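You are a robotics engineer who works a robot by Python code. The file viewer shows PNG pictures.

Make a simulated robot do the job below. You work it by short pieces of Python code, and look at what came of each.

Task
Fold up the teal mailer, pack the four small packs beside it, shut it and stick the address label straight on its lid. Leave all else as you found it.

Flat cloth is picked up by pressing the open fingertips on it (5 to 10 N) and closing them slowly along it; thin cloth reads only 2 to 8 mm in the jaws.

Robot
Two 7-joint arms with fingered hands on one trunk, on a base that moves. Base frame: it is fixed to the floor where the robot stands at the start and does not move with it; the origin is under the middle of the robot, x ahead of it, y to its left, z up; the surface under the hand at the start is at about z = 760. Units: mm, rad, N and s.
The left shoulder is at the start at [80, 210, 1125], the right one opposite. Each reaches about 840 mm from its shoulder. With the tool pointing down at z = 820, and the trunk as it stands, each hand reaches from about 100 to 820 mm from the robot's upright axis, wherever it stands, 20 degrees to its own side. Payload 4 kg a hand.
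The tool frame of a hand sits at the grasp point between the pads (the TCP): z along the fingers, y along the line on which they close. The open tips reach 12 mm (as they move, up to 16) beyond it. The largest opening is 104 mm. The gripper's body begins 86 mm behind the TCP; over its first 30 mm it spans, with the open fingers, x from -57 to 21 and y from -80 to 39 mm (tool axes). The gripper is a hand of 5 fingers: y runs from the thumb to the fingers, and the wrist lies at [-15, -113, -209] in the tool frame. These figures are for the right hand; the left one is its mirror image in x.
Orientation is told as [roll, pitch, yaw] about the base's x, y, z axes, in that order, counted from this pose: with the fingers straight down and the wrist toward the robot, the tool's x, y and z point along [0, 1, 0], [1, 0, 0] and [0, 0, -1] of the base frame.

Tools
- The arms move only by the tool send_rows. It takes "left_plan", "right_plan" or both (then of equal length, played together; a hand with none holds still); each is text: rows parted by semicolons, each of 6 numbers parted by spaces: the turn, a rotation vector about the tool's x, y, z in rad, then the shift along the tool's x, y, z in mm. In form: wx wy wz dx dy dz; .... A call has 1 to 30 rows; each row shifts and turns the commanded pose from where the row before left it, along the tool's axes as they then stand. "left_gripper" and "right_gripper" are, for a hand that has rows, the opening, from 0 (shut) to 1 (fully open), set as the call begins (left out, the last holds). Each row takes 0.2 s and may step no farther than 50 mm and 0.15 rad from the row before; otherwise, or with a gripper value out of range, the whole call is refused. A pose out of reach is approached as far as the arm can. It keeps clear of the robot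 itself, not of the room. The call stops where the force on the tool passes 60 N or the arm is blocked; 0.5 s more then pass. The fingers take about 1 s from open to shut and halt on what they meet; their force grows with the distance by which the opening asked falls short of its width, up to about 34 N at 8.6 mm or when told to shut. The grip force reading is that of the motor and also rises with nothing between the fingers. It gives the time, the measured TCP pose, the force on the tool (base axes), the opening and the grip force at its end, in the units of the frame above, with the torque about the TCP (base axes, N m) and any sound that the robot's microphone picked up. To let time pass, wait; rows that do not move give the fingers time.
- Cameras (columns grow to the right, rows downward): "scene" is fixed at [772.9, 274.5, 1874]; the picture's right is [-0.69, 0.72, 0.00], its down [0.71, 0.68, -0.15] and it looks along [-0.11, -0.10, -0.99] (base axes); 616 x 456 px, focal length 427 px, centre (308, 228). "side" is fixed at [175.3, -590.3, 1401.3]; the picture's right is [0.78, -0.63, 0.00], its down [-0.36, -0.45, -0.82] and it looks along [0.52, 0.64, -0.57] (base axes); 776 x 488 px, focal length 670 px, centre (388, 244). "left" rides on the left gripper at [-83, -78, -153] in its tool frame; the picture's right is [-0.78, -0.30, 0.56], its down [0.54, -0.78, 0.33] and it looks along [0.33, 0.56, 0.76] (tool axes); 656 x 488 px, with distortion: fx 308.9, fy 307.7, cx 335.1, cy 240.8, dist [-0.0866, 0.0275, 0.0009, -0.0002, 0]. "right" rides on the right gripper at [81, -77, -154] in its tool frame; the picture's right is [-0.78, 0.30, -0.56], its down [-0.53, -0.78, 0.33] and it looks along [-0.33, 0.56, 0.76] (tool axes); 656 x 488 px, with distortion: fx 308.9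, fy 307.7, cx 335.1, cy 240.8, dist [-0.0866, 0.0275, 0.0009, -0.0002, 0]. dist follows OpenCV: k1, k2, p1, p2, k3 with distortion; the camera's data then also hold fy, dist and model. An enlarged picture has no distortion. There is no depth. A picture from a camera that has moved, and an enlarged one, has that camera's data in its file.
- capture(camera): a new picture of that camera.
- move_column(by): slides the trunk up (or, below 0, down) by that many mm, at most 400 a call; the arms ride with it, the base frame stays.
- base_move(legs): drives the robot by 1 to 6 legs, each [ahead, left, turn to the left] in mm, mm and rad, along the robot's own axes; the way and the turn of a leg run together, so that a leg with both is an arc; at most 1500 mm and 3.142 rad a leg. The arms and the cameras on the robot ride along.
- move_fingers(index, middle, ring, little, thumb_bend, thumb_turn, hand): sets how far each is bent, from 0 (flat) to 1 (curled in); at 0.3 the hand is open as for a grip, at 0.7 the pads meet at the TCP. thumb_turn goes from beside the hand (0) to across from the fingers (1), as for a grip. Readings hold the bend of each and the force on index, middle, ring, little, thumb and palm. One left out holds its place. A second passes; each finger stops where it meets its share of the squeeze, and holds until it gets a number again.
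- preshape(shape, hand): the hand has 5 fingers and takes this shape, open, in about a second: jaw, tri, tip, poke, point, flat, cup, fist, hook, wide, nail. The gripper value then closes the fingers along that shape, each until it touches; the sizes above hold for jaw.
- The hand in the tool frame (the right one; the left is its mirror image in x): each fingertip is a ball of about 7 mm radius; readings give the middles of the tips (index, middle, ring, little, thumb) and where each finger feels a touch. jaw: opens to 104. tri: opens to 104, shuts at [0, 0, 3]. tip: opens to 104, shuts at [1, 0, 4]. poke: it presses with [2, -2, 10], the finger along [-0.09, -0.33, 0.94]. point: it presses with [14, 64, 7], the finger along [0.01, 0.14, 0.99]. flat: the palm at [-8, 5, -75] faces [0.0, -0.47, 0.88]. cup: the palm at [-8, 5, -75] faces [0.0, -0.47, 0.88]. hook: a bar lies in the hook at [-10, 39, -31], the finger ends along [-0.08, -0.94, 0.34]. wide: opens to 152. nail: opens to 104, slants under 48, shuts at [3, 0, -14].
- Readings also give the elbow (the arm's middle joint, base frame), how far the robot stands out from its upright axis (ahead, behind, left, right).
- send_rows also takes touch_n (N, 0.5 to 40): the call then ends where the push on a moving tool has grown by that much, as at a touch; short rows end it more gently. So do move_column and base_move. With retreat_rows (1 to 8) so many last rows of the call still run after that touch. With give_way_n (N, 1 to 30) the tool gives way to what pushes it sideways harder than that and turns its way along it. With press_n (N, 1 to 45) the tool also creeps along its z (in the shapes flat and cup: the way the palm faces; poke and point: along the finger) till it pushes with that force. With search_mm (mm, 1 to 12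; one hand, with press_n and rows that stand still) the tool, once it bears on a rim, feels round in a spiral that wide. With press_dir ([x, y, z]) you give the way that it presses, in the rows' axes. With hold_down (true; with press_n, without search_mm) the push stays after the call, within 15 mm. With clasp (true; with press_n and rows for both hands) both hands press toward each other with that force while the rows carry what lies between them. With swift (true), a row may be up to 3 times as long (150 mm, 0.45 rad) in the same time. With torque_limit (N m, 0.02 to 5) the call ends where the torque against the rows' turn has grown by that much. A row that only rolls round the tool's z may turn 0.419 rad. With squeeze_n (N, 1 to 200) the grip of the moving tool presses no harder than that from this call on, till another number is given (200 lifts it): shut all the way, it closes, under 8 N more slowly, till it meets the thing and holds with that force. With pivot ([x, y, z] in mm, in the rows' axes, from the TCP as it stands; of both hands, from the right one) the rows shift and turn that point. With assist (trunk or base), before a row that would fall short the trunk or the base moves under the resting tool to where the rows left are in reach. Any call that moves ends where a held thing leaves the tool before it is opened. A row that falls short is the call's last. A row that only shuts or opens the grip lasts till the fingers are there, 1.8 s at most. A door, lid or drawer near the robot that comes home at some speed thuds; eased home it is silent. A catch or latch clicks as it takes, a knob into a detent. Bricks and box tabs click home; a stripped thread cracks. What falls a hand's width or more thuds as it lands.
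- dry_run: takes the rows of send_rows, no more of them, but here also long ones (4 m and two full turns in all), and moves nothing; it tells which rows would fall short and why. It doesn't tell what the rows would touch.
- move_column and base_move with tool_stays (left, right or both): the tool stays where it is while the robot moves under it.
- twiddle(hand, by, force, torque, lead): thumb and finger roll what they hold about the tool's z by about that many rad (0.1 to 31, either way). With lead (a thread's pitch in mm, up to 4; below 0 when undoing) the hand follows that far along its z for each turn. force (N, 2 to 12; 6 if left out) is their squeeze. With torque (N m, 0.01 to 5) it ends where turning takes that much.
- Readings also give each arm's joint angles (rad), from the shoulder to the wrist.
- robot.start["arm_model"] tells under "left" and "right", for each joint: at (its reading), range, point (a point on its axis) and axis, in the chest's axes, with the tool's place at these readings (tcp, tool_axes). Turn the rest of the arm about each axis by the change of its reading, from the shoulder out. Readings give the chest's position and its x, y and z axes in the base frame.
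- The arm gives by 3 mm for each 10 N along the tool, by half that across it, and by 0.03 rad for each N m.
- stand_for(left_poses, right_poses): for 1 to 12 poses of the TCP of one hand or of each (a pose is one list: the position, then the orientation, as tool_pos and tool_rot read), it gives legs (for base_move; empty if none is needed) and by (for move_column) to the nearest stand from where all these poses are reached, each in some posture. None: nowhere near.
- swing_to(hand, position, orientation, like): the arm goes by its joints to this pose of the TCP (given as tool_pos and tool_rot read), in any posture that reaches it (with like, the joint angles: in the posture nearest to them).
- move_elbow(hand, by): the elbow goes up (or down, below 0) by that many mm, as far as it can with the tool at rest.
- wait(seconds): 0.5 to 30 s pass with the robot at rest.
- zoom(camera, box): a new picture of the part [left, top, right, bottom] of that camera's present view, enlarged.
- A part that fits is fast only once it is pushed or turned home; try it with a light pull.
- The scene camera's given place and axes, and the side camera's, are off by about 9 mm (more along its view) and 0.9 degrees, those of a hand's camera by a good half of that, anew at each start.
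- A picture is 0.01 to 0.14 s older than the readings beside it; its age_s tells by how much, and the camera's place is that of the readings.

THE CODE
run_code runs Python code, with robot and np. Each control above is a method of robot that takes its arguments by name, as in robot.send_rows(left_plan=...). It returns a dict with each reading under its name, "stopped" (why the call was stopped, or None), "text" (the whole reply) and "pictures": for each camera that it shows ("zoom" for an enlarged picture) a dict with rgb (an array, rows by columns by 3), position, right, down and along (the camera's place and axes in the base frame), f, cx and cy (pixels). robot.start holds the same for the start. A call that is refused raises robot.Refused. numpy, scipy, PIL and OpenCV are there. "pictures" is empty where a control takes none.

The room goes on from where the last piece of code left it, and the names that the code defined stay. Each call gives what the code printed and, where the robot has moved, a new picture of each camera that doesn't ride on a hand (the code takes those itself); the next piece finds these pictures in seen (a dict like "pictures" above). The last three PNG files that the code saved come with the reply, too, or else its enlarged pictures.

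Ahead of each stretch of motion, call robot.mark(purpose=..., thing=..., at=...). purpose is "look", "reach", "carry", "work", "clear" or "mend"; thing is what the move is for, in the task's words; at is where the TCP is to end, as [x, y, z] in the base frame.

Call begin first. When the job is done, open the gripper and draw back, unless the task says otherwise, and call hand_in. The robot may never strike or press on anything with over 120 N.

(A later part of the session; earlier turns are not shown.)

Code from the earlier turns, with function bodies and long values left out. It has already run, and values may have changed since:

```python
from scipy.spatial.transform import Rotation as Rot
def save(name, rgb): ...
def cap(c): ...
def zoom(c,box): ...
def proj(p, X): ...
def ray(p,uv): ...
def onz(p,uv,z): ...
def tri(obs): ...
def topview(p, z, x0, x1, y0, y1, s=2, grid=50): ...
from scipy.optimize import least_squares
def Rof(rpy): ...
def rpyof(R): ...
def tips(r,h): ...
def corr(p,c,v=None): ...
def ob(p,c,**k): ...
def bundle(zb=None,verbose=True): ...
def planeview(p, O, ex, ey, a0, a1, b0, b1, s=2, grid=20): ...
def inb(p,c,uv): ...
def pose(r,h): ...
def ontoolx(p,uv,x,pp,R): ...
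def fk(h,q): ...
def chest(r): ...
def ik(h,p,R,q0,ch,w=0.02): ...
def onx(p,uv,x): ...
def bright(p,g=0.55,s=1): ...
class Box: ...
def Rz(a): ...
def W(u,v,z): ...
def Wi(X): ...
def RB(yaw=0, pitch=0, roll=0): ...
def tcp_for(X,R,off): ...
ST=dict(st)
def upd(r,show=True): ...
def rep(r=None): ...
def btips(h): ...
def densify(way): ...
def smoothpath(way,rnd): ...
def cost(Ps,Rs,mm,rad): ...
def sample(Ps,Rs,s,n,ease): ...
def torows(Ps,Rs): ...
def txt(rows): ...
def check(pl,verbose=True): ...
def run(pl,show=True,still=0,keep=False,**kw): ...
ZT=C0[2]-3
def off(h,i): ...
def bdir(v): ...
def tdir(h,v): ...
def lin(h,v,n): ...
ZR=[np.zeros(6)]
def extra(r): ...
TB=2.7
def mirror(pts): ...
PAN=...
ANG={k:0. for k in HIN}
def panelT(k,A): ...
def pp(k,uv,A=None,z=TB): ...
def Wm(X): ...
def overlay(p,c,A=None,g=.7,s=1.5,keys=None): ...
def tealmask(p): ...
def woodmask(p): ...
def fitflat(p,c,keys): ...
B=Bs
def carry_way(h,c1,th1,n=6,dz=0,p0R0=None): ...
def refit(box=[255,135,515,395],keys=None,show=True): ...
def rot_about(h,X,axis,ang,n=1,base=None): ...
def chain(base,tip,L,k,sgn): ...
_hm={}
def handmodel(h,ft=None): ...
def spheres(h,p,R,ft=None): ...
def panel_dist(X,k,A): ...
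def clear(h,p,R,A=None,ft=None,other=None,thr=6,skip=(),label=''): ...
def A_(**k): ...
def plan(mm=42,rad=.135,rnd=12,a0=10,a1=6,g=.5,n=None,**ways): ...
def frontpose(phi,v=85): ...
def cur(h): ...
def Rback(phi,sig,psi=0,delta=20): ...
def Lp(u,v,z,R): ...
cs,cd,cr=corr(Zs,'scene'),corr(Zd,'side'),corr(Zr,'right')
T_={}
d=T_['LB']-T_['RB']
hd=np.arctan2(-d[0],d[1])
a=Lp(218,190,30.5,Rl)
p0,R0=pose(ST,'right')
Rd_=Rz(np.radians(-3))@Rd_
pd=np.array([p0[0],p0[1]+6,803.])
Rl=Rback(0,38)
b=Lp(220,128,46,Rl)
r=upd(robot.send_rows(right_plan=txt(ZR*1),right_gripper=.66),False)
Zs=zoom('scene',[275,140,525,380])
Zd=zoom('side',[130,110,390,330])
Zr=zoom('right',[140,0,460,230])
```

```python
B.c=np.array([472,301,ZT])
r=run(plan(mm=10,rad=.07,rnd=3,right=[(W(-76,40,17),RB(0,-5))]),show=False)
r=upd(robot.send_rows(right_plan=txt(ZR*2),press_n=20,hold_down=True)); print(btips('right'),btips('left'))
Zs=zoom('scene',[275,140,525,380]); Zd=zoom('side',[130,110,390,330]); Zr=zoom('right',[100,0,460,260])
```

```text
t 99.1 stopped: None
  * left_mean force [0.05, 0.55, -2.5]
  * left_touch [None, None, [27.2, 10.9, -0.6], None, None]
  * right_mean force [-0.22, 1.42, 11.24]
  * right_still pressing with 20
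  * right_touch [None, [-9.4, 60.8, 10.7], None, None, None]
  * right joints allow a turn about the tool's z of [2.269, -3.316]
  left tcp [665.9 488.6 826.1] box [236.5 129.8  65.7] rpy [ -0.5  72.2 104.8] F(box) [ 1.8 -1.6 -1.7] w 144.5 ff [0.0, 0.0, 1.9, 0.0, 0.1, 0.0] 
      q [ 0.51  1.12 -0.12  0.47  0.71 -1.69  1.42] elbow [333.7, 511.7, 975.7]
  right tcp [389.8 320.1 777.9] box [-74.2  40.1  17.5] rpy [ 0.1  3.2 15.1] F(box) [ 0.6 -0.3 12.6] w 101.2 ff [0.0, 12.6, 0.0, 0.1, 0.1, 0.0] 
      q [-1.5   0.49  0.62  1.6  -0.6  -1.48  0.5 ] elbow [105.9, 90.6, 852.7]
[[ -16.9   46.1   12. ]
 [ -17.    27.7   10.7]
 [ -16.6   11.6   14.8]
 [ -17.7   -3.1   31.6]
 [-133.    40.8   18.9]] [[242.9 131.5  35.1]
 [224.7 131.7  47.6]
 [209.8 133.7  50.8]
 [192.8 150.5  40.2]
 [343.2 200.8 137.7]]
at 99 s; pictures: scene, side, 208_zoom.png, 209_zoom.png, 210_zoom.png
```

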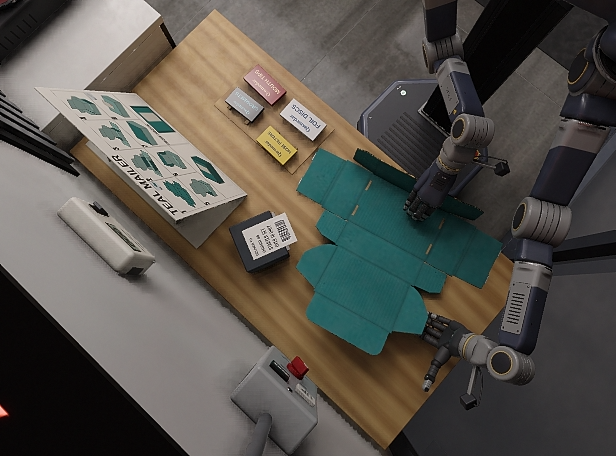

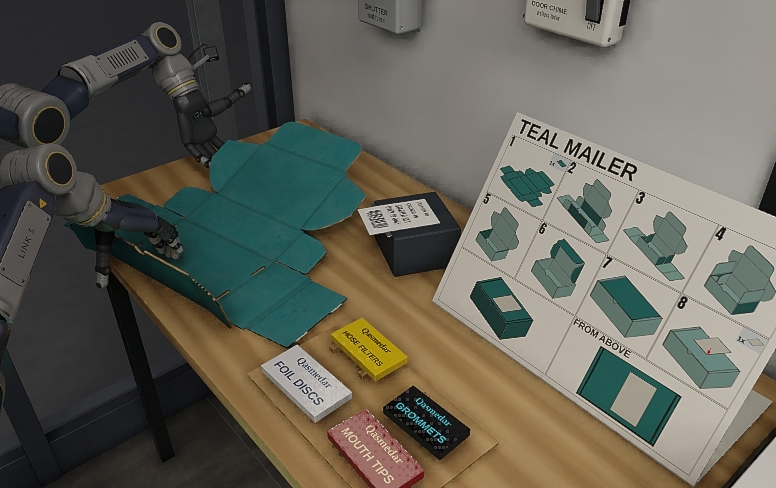

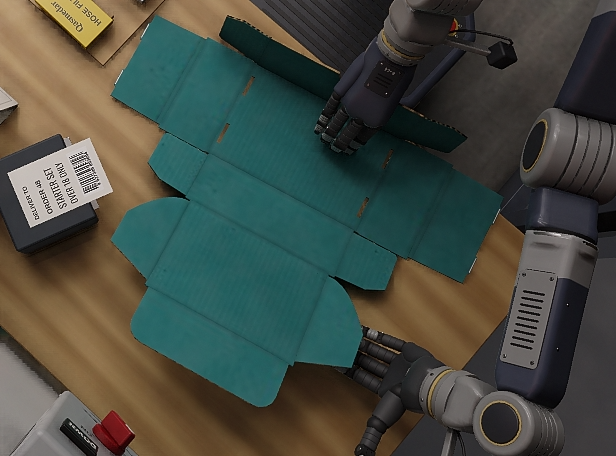

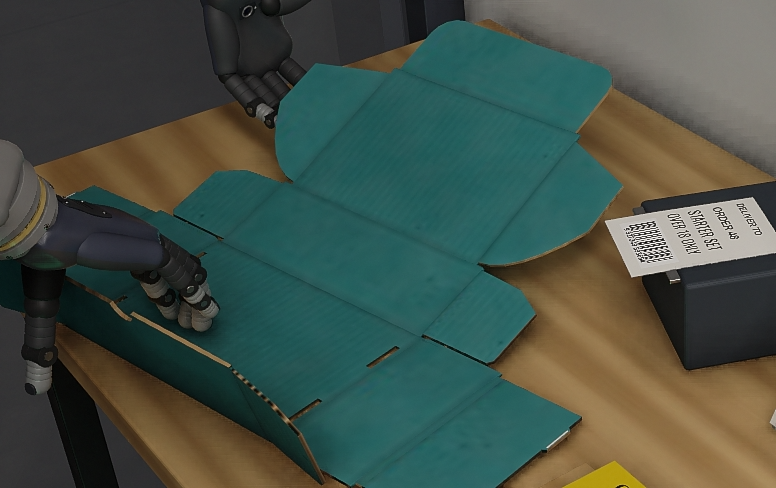

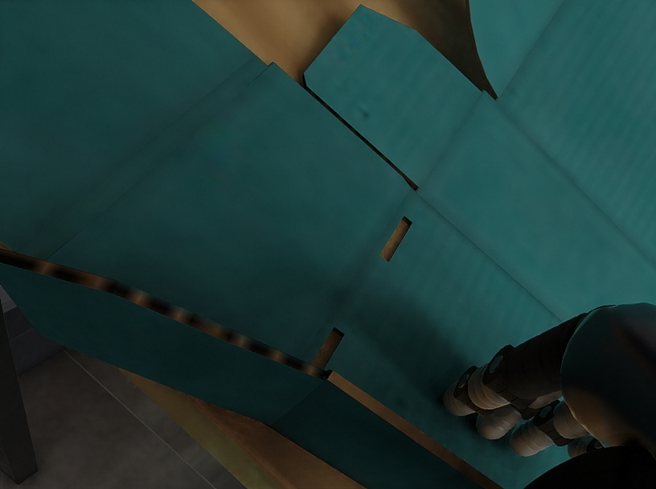

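```python
def fitpts(obs,free,pose_free=True,verbose=True):
    # obs: (corrected picture, panel, (u,v), z, pixel)
    c0=B.c.copy(); t0=B.th; a0=np.array([ANG[k] for k in free])
    def setx(x):
        if pose_free: B.c=c0+[x[0],x[1],0]; B.th=t0+x[2]/200
        for k,a in zip(free,x[3:]): ANG[k]=float(a)
    def f(x):
        setx(x); out=[]
        for p,k,uv,z,px in obs:
            X=Wm(pp(k,[uv],z=z))[0]; out+=list((proj(p,X)-px)*((X-p['position'])@p['along'])/p['f'])
        return np.r_[out,x[:3]*.01,(x[3:]-a0)*.01]
    s=least_squares(f,np.r_[0,0,0,a0],loss='soft_l1',f_scale=1.5); r=f(s.x)
    if verbose: print('c',B.c.round(1),'th',round(np.degrees(B.th),2),{k:round(ANG[k],1) for k in free},'res',np.hypot(*r[:2*len(obs)].reshape(-1,2).T).round(1))
cs,cd,cr=corr(Zs,'scene'),corr(Zd,'side'),corr(Zr,'right')
ANG.update(back=15)
O=[(cs,'base',(-37.7,-106.6),TB,(248,85)),(cs,'base',(37.7,-106.6),TB,(222,133)),(cs,'base',(37.7,106.6),TB,(363,207)),(cs,'base',(-37.7,106.6),TB,(388,159)),(cd,'base',(37.7,-106.6),TB,(382,356)),(cr,'base',(37.7,106.6),TB,(397,239)),
(cs,'lid',(286,102.5),TB,(293,364)),(cs,'lid',(286,-102.5),TB,(146,286)),(cd,'lid',(286,102.5),TB,(397,68)),(cd,'lid',(286,-102.5),TB,(580,134)),(cd,'back',(146,-102.5),TB,(478,263)),(cr,'back',(146,102.5),TB,(498,99)),(cd,'back',(146,102.5),TB,(294,183)),
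(cd,'dL',(256,168),TB,(315,63)),(cs,'dL',(256,168),TB,(353,369)),(cd,'front',(-146.3,-110),TB,(231,364)),(cr,'front',(-146.3,110),TB,(331,371))]
fitpts(O,['back','lid','dL','front']); print(btips('left'))
```

```text
c [477.1 296.4 760.4] th 15.32 {'back': 18.2, 'lid': 4.9, 'dL': 9.7, 'front': 76.4} res [2.  1.5 0.8 1.3 1.3 1.3 2.8 1.6 2.2 0.6 2.4 1.1 3.  0.5 3.1 1.3 0.7]
[[239.2 137.1  35.1]
 [221.  137.3  47.6]
 [206.1 139.4  50.8]
 [189.1 156.1  40.2]
 [339.6 206.4 137.7]]
at 99 s; pictures: none, as the robot has not moved
```

```python
_chain=chain
def chain(base,tip,L,k,sgn):
    if sgn==1 and abs(tip[0])>35: return np.linspace(np.array(base,float),np.array(tip,float),4)
    return _chain(base,tip,L,k,sgn)
_hm.clear()
oM=off('left',1)
PH=[20,35,50,70,90,110,125,140,152]
def backpose(phi):
    sig=np.interp(phi,PH,[38,22,6,-6,-14,-26,-38,-48,-55]); r=np.interp(phi,PH,[156,150,138,122,105,84,66,60,58]); v=np.interp(phi,PH,[137,122,106,98,96,95,95,95,95])
    f=np.radians(phi); d=np.interp(phi,[20,50,110],[5,6,9])
    X=W(71.5+r*np.cos(f)+d*np.sin(f),v,1.35+r*np.sin(f)-d*np.cos(f)); R=Rback(phi,sig)
    return tcp_for(X,R,oM),R
print(Wi(pose(ST,'left')[0]),Wi(backpose(20)[0]))
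for phi in PH:
    A=A_(back=phi,lid=np.interp(phi,[20,110,128,152],[4,0,0,-35]),dL=np.interp(phi,[20,60],[8,0]))
    clear('left',*backpose(phi),A,label='L%d'%phi,thr=3)
    if phi>100: clear('right',*pose(ST,'right'),A,other=backpose(phi),skip=('base','front'),label='   R')
pl=plan(mm=22,a0=8,a1=8,rnd=4,left=[backpose(a) for a in range(30,153,10)]); check(pl)
```

```text
[232.85 135.44  65.65] [224.84 135.05  70.97]
L20 hands 220 (little_tip-index) {'ringf_tip/dL': 3}
L35 hands 201 (little_tip-index) {'middle_tip/dL': 3, 'ringf_tip/dL': 0}
L50 hands 174 (ringf_tip-middle) {'middle_tip/lid': 1, 'ringf_tip/lid': 1, 'middle_tip/dL': 0, 'ringf_tip/dL': -2}
L70 hands 137 (ringf_tip-middle) {'middle_tip/lid': 0, 'ringf_tip/lid': -2, 'middle_tip/dL': 1, 'ringf_tip/dL': -1}
L90 hands 103 (ringf_tip-index) {'middle_tip/lid': 0, 'ringf_tip/lid': -1, 'middle_tip/dL': 2, 'ringf_tip/dL': 0}
L110 hands 74 (middle_tip-index) {'ringf_tip/back': 1, 'middle_tip/lid': 0, 'ringf_tip/lid': 2}
   R hands 74 (index-middle_tip) {'index_tip/table': 5, 'middle_tip/table': 3}
L125 hands 52 (index_tip-index) {'middle_tip/back': 0, 'ringf_tip/back': 2}
   R hands 52 (index-index_tip) {'index_tip/table': 5, 'middle_tip/table': 3}
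L140 hands 35 (index_tip-index) {'index_tip/back': 2, 'middle_tip/back': 0, 'ringf_tip/back': 2, 'index_tip/lid': 0}
   R hands 35 (index-index_tip) {'index_tip/table': 5, 'middle_tip/table': 3}
L152 hands 25 (index_tip-index) {'index_tip/back': 0, 'middle_tip/back': 0, 'ringf_tip/back': 3, 'index/lid': 2, 'index_tip/lid': -3}
   R hands 25 (index-index_tip) {'middle/lid': 1, 'ringf/lid': 1, 'index_tip/table': 5, 'middle_tip/table': 3}
left 26 rows; max err 0.0 0.0 elbow ymax 573.0 wrist ymax 657.0 elbow zmin 867.0 q end [ 1.    0.84 -1.04  1.1   1.72 -1.77 -1.03]
every row is in reach
left fingertips at the last pose, as now bent (base frame): [[464.0, 379.0, 805.0], [475.0, 395.0, 797.0], [497.0, 395.0, 793.0], [513.0, 398.0, 798.0], [388.0, 463.0, 919.0]]
at 99 s; pictures: scene, side
```

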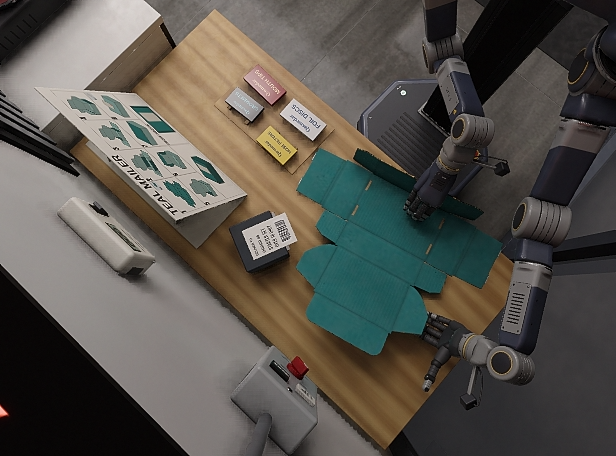

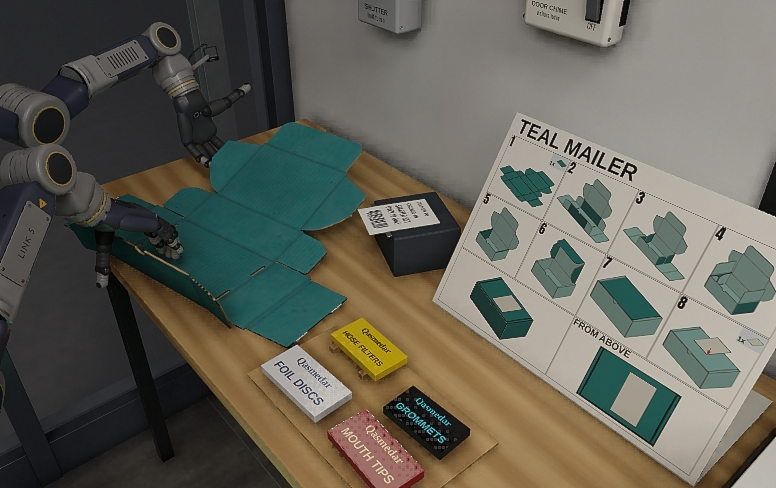

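```python
robot.mark(purpose='work',thing='teal mailer back wall',at=list(backpose(150)[0]))
pl=plan(mm=20,rad=.11,a0=8,a1=10,rnd=4,left=[backpose(a) for a in range(27,116,8)])
r=run(pl,keep=True,still=2); print(btips('left'))
ANG.update(back=115,lid=0,dL=3)
Zs=zoom('scene',[275,140,525,380]); Zd=zoom('side',[60,40,390,340]); save('a.png',overlay(Zs,'scene',s=1.8)); save('b.png',overlay(Zd,'side',s=1.4))
```

```text
t 105.1 stopped: None
  * left_mean force [1.4, -0.03, 2.58]
  * left_touch [None, [17.8, 14.1, 13.8], None, None, None]
  * right_mean force [1.32, -2.21, 19.37]
  * right_still pressing with 20
  * right_touch [None, [-9.0, 60.2, 10.5], None, None, None]
  * left joints allow a turn about the tool's z of [0.349, -2.618]
  left tcp [479.6 412.6 844.7] box [ 33.1 111.4  84.3] rpy [-70.2 -15.9 -37.5] F(box) [-0.9 -2.6  6.3] w 144.7 ff [0.0, 6.2, 0.0, 0.0, 0.0, 0.0] 
      q [ 0.71  0.7  -0.27  0.78  1.59 -2.01 -0.6 ] elbow [240.7, 502.7, 881.4]
  right tcp [389.2 322.1 776.4] box [-78.  48.  16.] rpy [-0.1  2.1 14.7] F(box) [ 1.3 -2.2 19. ] w 101.1 ff [0.0, 19.1, 0.0, 0.0, 0.1, 0.0] 
      q [-1.51  0.48  0.61  1.6  -0.61 -1.46  0.52] elbow [104.3, 84.8, 849.2]
[[ 42.3  83.7  95.5]
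 [ 43.   95.9  74.8]
 [ 54.7  99.1  63.4]
 [ 76.2  96.7  56.8]
 [ 22.8 204.7 197.4]]
at 105 s; pictures: scene, side, a.png, b.png
```

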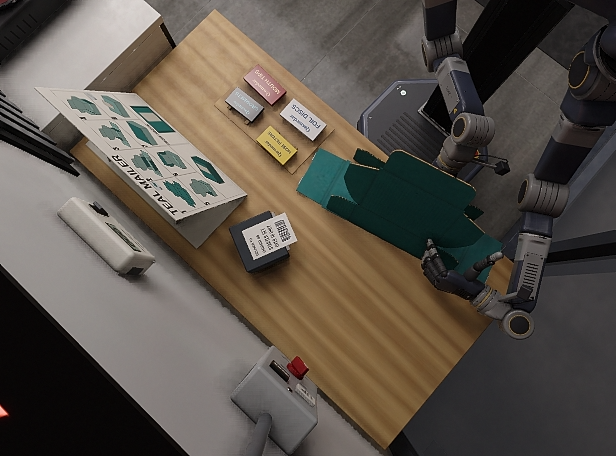

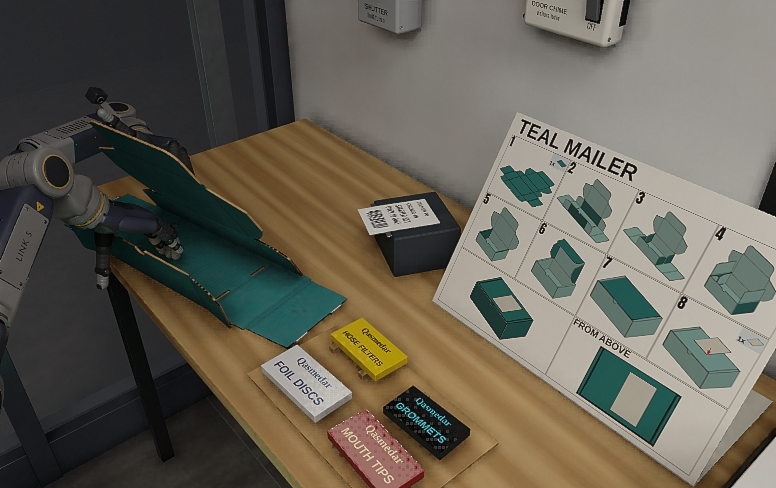

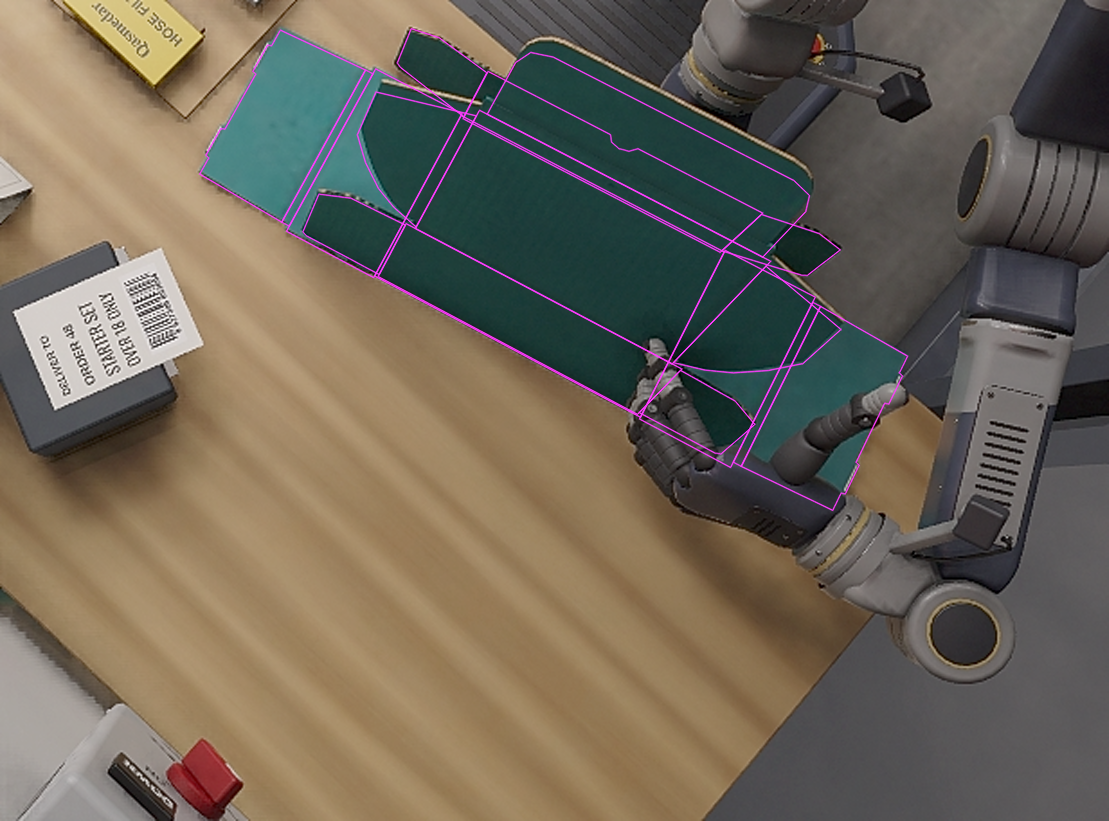

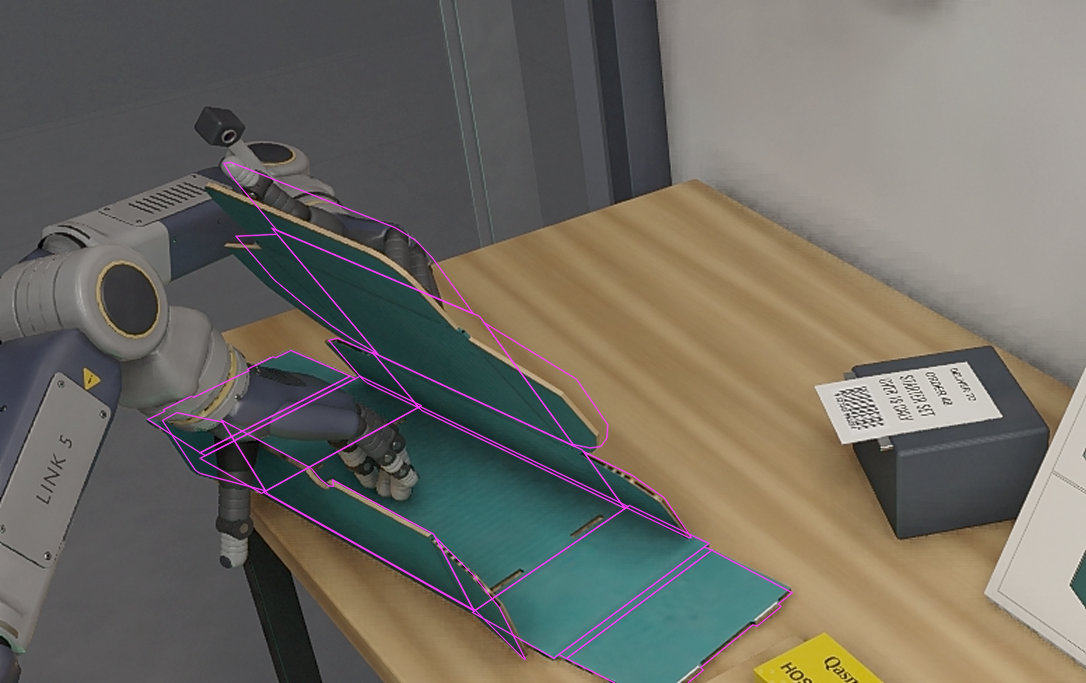

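```python
def backpose2(phi):
    f=np.radians(phi); R=Rback(min(phi,np.interp(phi,[115,150],[115,124])),np.interp(phi,[115,150],[-30,-46]))
    A=A_(back=phi,lid=min(3,123-phi),dL=0); r=80
    for d in np.arange(6,30,.5):
        X=W(71.5+r*np.cos(f)+d*np.sin(f),95,1.35+r*np.sin(f)-d*np.cos(f)); p=tcp_for(X,R,oM); S,rr,N=spheres('left',p,R)
        if (panel_dist(S,'back',A)-rr).min()>-.5 and (panel_dist(S,'lid',A)-rr).min()>-2.5: break
    return p,R
for phi in (120,130,140,148):
    A=A_(back=phi,lid=min(3,123-phi),dL=0); clear('left',*backpose2(phi),A,label=phi,thr=3); clear('right',*pose(ST,'right'),A,other=backpose2(phi),skip=('base','front'),label='  R')
pl=plan(mm=6,rad=.05,a0=4,a1=3,rnd=2,left=[backpose2(a) for a in (121,128,135,142,148)])
r=run(pl,keep=True,touch_n=9); print(btips('left'))
ANG.update(back=146,lid=-20,dL=0)
Zs=zoom('scene',[275,140,525,380]); Zd=zoom('side',[60,40,390,340]); save('a.png',overlay(Zs,'scene',s=1.8)); save('b.png',overlay(Zd,'side',s=1.4))
```

```text
120 hands 60 (middle_tip-index) {'middle_tip/back': 0, 'ringf_tip/back': 3, 'middle_tip/lid': -2, 'middle_tip/dL': 1}
  R hands 60 (index-middle_tip) {'index_tip/table': 4, 'middle_tip/table': 2}
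130 hands 47 (index_tip-index) {'middle_tip/back': 0, 'ringf_tip/back': 1, 'middle_tip/lid': -2, 'middle_tip/dL': 1}
  R hands 47 (index-index_tip) {'index_tip/table': 4, 'middle_tip/table': 2}
140 hands 34 (index_tip-index) {'middle_tip/back': 2, 'ringf_tip/back': 1, 'middle_tip/lid': -2, 'middle_tip/dL': 1}
  R hands 34 (index-index_tip) {'index_tip/table': 4, 'middle_tip/table': 2}
148 hands 24 (index_tip-index) {'middle_tip/back': 3, 'ringf_tip/back': 0, 'index_tip/lid': 2, 'middle_tip/lid': -2, 'middle_tip/dL': 0}
  R hands 24 (index-index_tip) {'palm/lid': 3, 'middle/lid': 5, 'ringf/lid': 3, 'index_tip/table': 4, 'middle_tip/table': 2}
t 107.5 stopped: stopped in row 8 (left hand): the force on the tool changed by as much as was asked; the commanded pose now lies on the row's line, as far along as the tool got
  * left_touch [None, None, [33.6, 16.3, 7.2], None, None]
  * right_still pressing with 20
  * right_touch [None, [-9.1, 60.0, 11.2], None, None, None]
  * left joints allow a turn about the tool's z of [0.349, -2.967]
  * stopped in row 8 (left hand) the force on the tool changed by as much as was asked; the commanded pose now lies on the row's line, as far along as the tool got
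  left tcp [455.5 409.2 833.6] box [  8.9 114.5  73.2] rpy [-61.4 -15.4 -49.5] F(box) [ 3.3 -1.1  3.4] w 144.7 ff [0.1, 0.0, 5.1, 0.0, 0.0, 0.0] 
      q [ 0.82  0.75 -0.61  0.83  1.7  -2.01 -0.72] elbow [231.1, 531.7, 894.3]
  right tcp [389.6 322.3 776.4] box [-77.6  48.1  16. ] rpy [-0.1  2.1 14.7] F(box) [ 2.1 -2.3 19.4] w 100.9 ff [0.0, 19.9, 0.1, 0.0, 0.0, 0.0] 
      q [-1.51  0.48  0.61  1.6  -0.61 -1.46  0.52] elbow [104.3, 84.8, 849.2]
[[ 12.   84.9  82.8]
 [ 19.1  96.4  66.5]
 [ 31.3  99.7  53.2]
 [ 52.3  94.7  49.5]
 [ -0.6 199.6 192.7]]
at 107 s; pictures: scene, side, a.png, b.png
```

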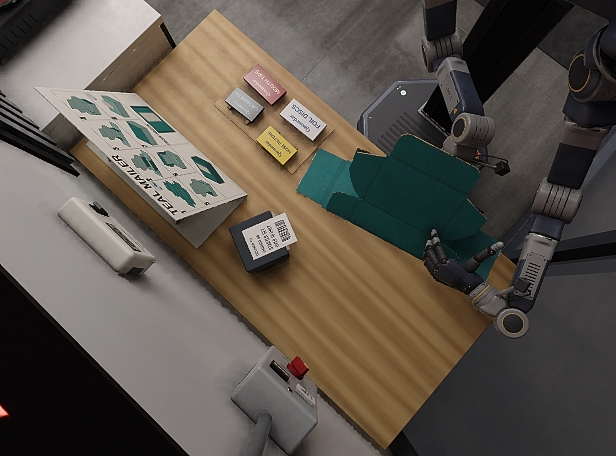

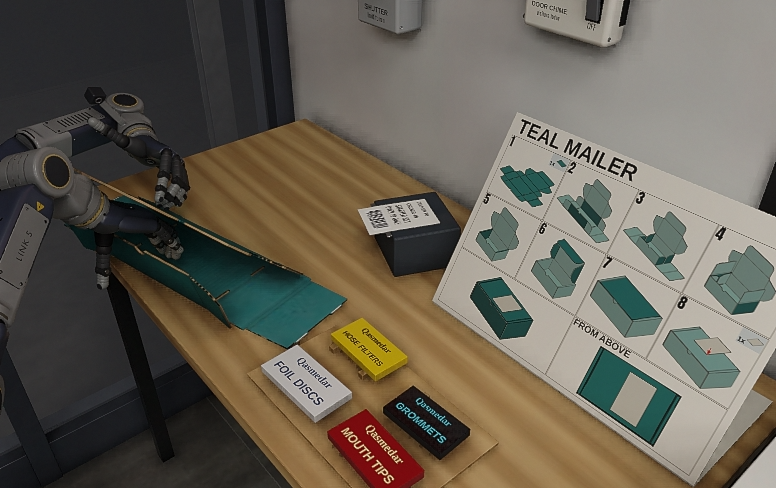

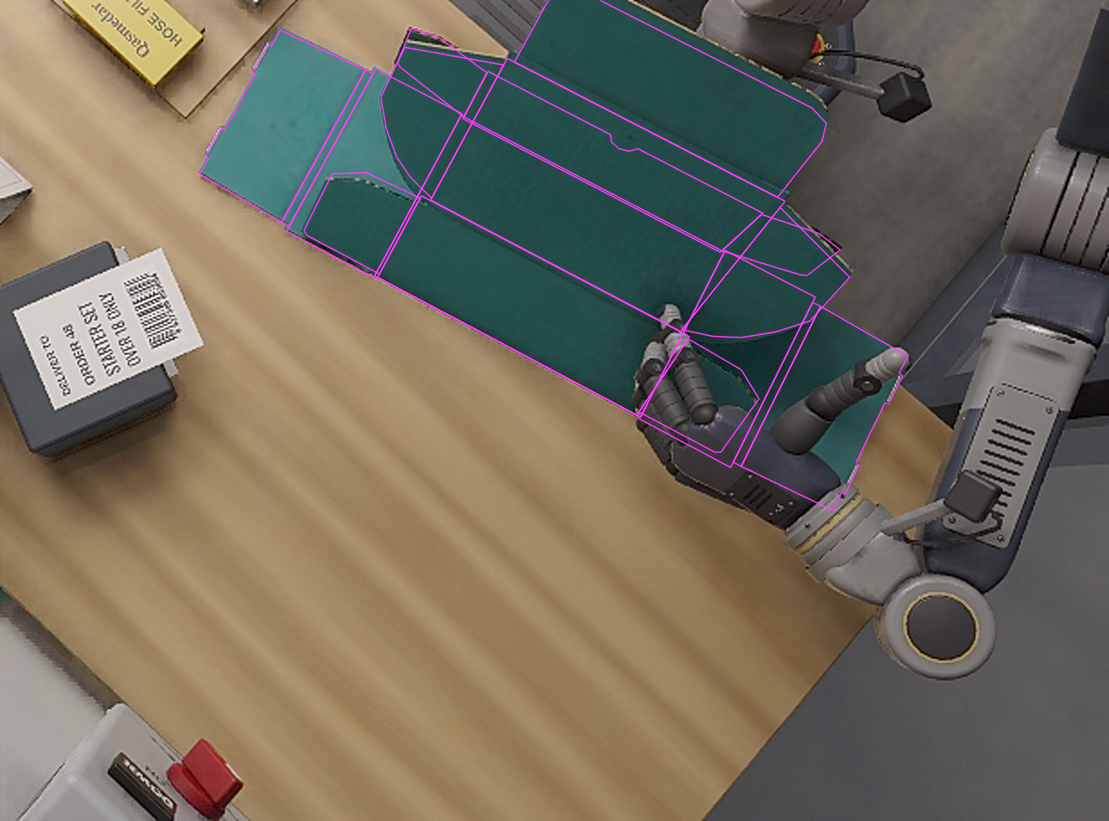

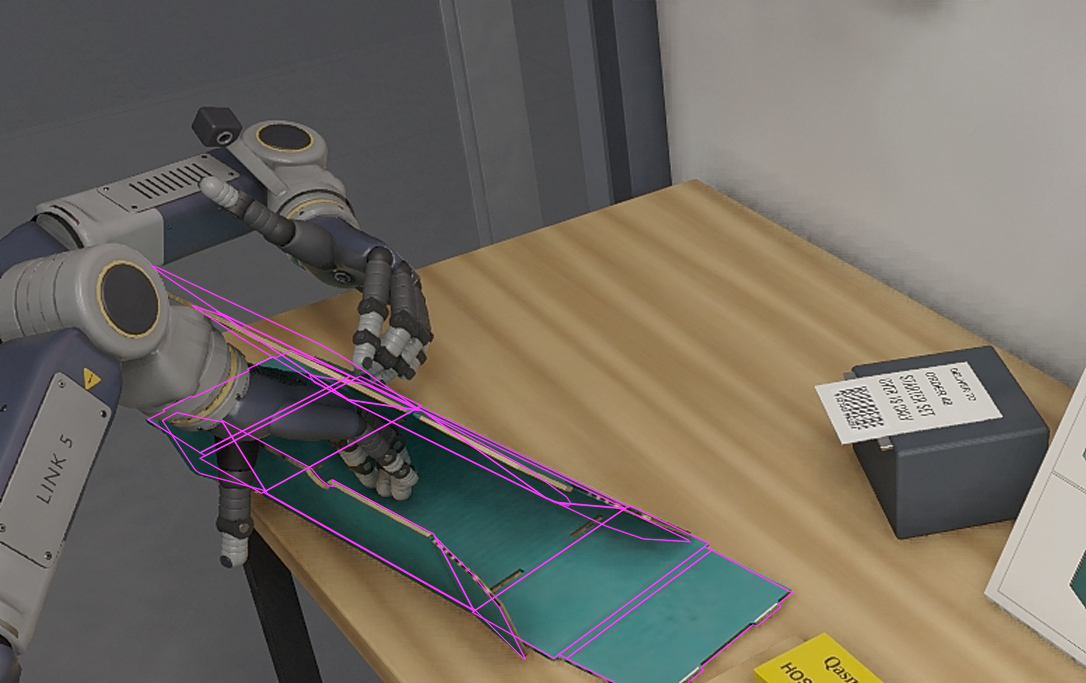

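```python
pl=plan(mm=4,rad=.04,a0=3,a1=2,rnd=2,left=[backpose2(a) for a in (146,153)])
r=run(pl,touch_n=7,show=False); print(r['stopped'],r['left_ft_force'],r['left_finger forces'],btips('left')[2])
for i in range(2):
    r=upd(robot.wait(seconds=1.0),False); print(r.get('left_mean force'),r['left_finger forces'],btips('left')[2],r.get('right_mean force'),r['right_finger forces'])
ANG.update(back=150,lid=-18,dL=0)
Zs=zoom('scene',[275,110,525,330]); Zd=zoom('side',[60,100,360,340]); save('a.png',overlay(Zs,'scene',s=1.8)); save('b.png',overlay(Zd,'side',s=1.4))
```

```text
stopped in row 4 (left hand): the force on the tool changed by as much as was asked; the commanded pose now lies on the row's line, as far along as the tool got [4.6, 2.0, 2.6] [0.0, 5.7, 0.1, 0.0, 0.0, 0.1] [ 31.7 100.2  50.6]
[2.95, 1.09, 3.29] [0.0, 0.0, 4.7, 0.0, 0.0, 0.0] [ 31.5 100.4  50.6] [0.88, -2.04, 20.06] [0.0, 19.9, 0.1, 0.0, 0.0, 0.0]
[2.95, 0.84, 3.74] [0.0, 0.3, 4.5, 0.0, 0.1, 0.1] [ 31.6 100.4  50.6] [1.44, -1.74, 18.88] [0.1, 19.4, 0.1, 0.0, 0.1, 0.0]
at 111 s; pictures: scene, side, a.png, b.png
```

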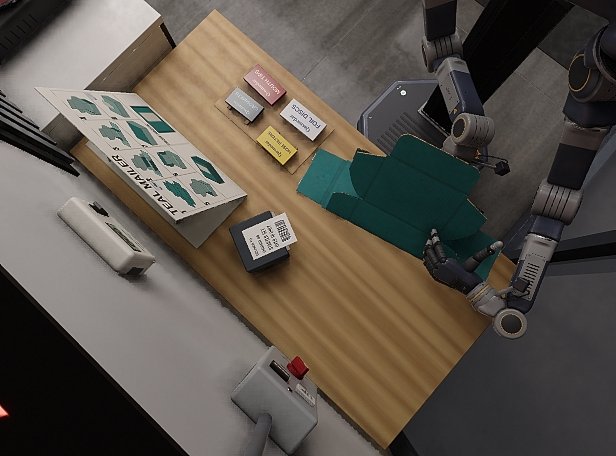

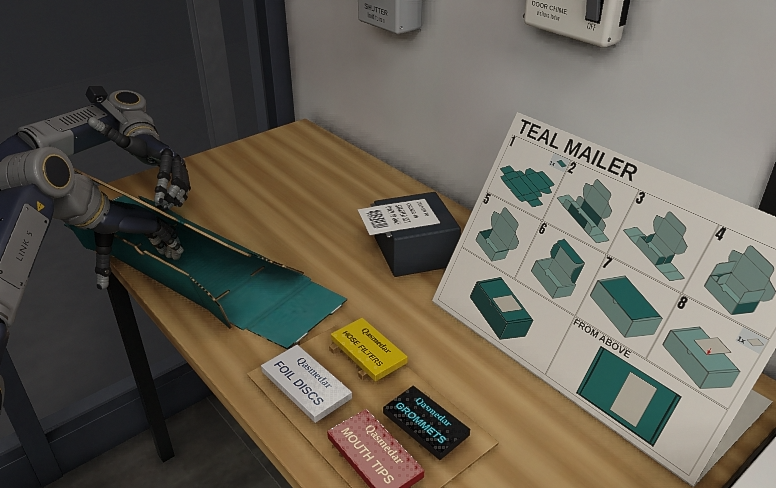

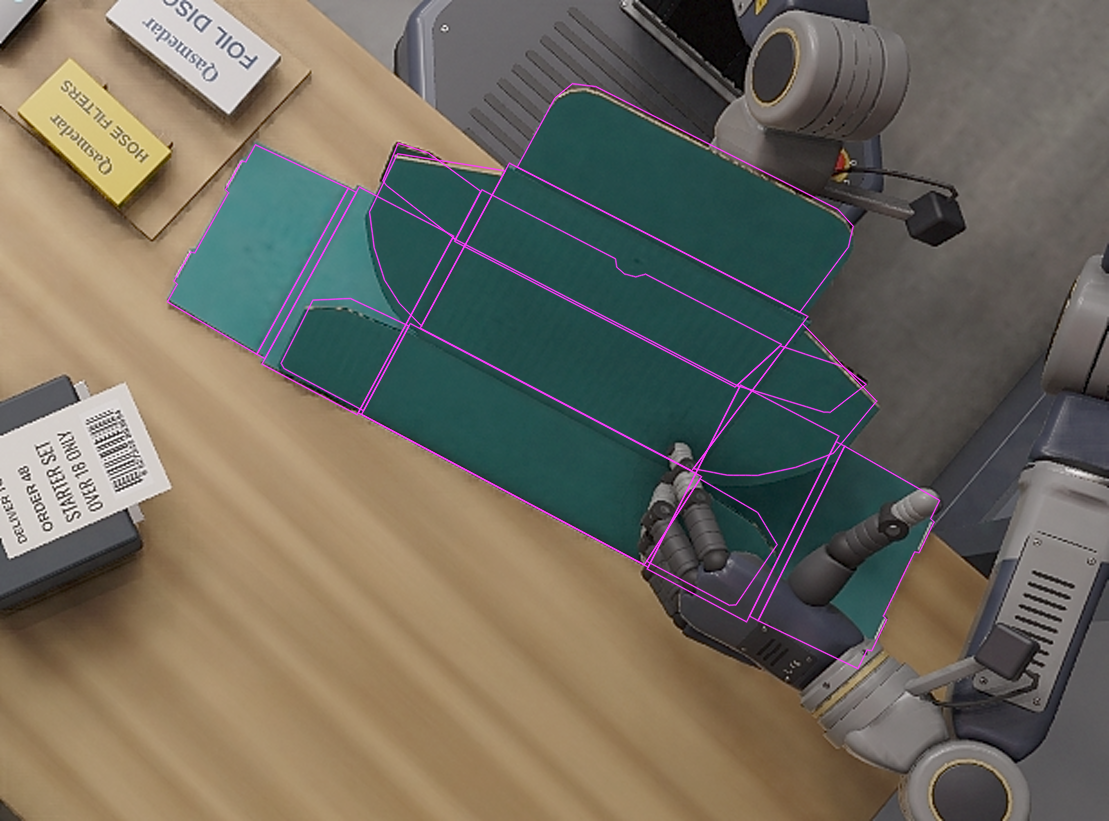

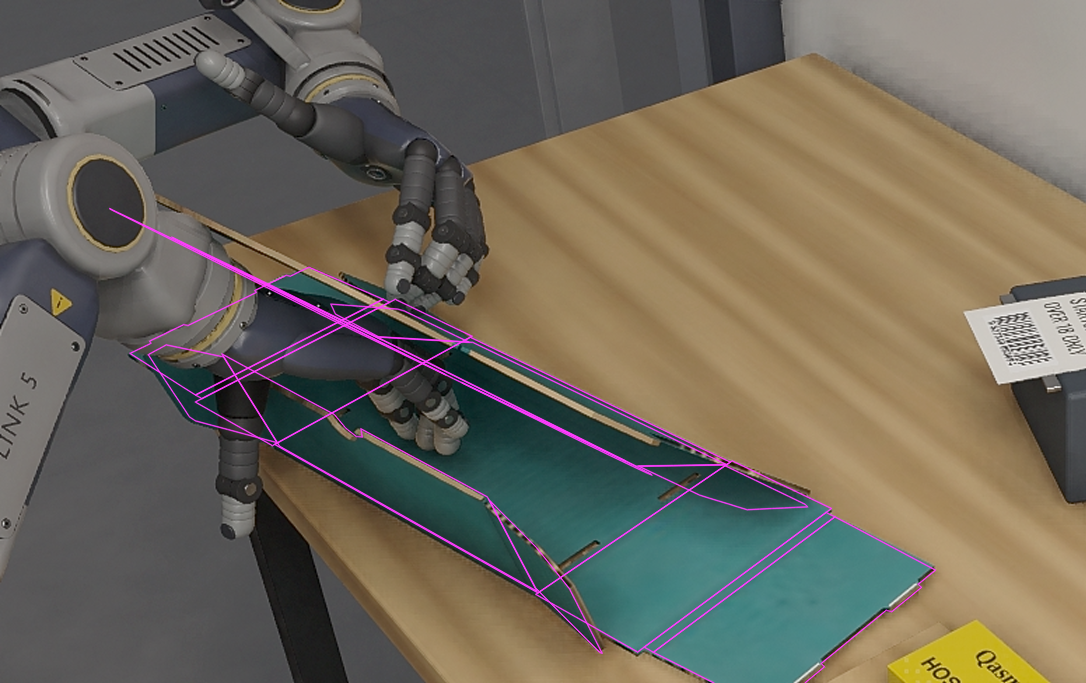

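```python
def behind(phi,r,v,d,sig,psi,phih=None):
    f=np.radians(phi); R=Rback(phih or phi,sig,psi)
    return tcp_for(W(71.5+r*np.cos(f)+d*np.sin(f),v,1.35+r*np.sin(f)-d*np.cos(f)),R,oM),R
print(Rback(90,0,25)[:,2])
ANG.update(lid=0,ebL=-3,ebR=-3)
way=[(130,80,96,12,-36,0,118),(110,78,97,11,-24,3,108),(90,72,100,11,-12,10,92),(72,66,108,12,-2,18,78),(58,58,150,13,4,24,66)]
for w in way: clear('left',*behind(*w),A_(back=w[0]),label=w[0],thr=5)
pl=plan(mm=25,rad=.12,a0=8,a1=8,rnd=5,left=[behind(*w) for w in way]); check(pl)
```

```text
[-0.1  -0.91 -0.4 ]
130 hands 49 (index_tip-index) {'middle_tip/back': 4, 'ringf_tip/back': 2, 'middle_tip/lid': 2, 'middle_tip/dL': 4}
110 hands 76 (middle_tip-index) {'middle_tip/back': 2, 'ringf_tip/back': 3, 'middle_tip/lid': 1, 'middle_tip/dL': 3}
90 hands 101 (middle_tip-index) {'middle_tip/back': 1, 'ringf_tip/back': 3, 'middle_tip/lid': 1, 'ringf_tip/ebL': 4, 'middle_tip/dL': 2}
72 hands 120 (ringf_tip-index) {'middle_tip/back': 2, 'middle_tip/ebL': 2, 'ringf_tip/ebL': 4}
58 hands 147 (middle_tip-index) {'middle_tip/ebL': 1, 'ringf_tip/ebL': 3, 'wrist/GLASS': -16}
left 14 rows; max err 0.0 0.0 elbow ymax 583.0 wrist ymax 678.0 elbow zmin 889.0 q end [ 1.15  0.83 -1.01  0.99  1.73 -1.46  0.3 ]
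every row is in reach
left fingertips at the last pose, as now bent (base frame): [[565.0, 461.0, 810.0], [546.0, 470.0, 803.0], [538.0, 479.0, 790.0], [544.0, 495.0, 775.0], [561.0, 527.0, 957.0]]
at 111 s; pictures: scene, side
```

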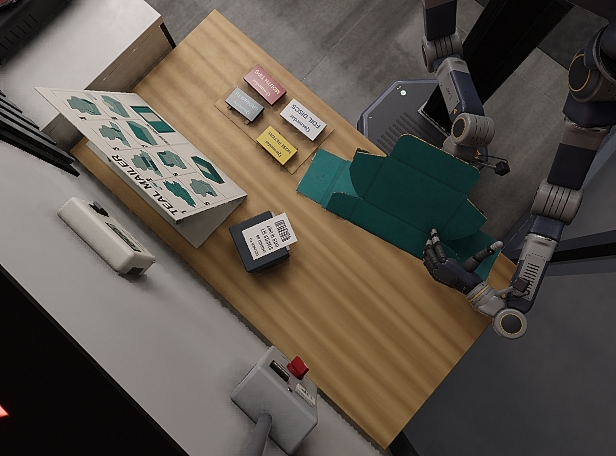

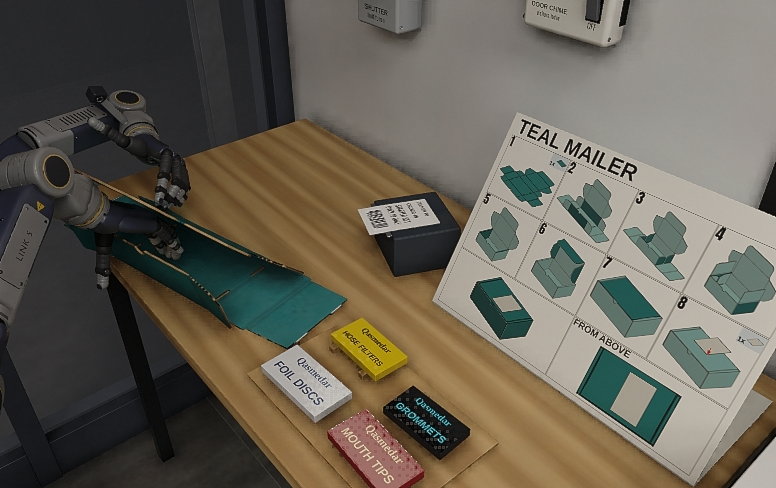

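```python
way[-1]=(58,58,146,13,24,26,70); way[-2]=(72,66,108,12,4,18,78)
for w in way[-2:]: clear('left',*behind(*w),A_(back=w[0]),label=w[0],thr=5)
pl=plan(mm=25,rad=.12,a0=8,a1=8,rnd=5,left=[behind(*w) for w in way])
robot.mark(purpose='reach',thing='teal mailer, left ear of the back wall',at=list(behind(*way[-1])[0]))
r=run(pl); print(btips('left'))
ANG.update(back=64,lid=-5,dL=0)
Zs=zoom('scene',[275,140,525,380]); Zd=zoom('side',[60,60,390,340]); save('a.png',overlay(Zs,'scene',s=1.8)); save('b.png',overlay(Zd,'side',s=1.4)); Rx=cap('right'); save('c.png',overlay(Rx,'right',s=1.4))
```

```text
72 hands 120 (ringf_tip-index) {'middle_tip/back': 2, 'middle_tip/ebL': 2, 'ringf_tip/ebL': 4}
58 hands 144 (middle_tip-index) {'middle/ebL': 5, 'middle_tip/ebL': 1, 'ringf_tip/ebL': 3}
t 114.8 stopped: None
  * right_still pressing with 20
  * right_touch [None, [-8.8, 59.7, 10.5], None, None, None]
  * left joints allow a turn about the tool's z of [1.745, -2.269]
  left tcp [536.2 459.6 820. ] box [100.1 141.7  59.6] rpy [-62.9  18.4  18.9] F(box) [-0.2  0.4  0.2] w 144.7 ff [0.0, 0.0, 0.1, 0.0, 0.0, 0.1] 
      q [ 1.16  0.42 -0.65  1.48  1.17 -1.37  0.42] elbow [141.5, 484.7, 846.3]
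  right tcp [389.4 322.2 776.4] box [-77.8  48.   16. ] rpy [ 0.1  2.1 14.7] F(box) [-0.2 -1.7 20. ] w 100.8 ff [0.0, 19.6, 0.1, 0.0, 0.1, 0.0] 
      q [-1.51  0.48  0.61  1.6  -0.61 -1.46  0.52] elbow [104.3, 84.8, 849.2]
[[129.4 133.8  52.2]
 [112.  143.5  42.9]
 [106.  155.6  29.9]
 [115.  172.7  19. ]
 [ 97.  172.7 203.3]]
at 115 s; pictures: scene, side, a.png, b.png, c.png
```

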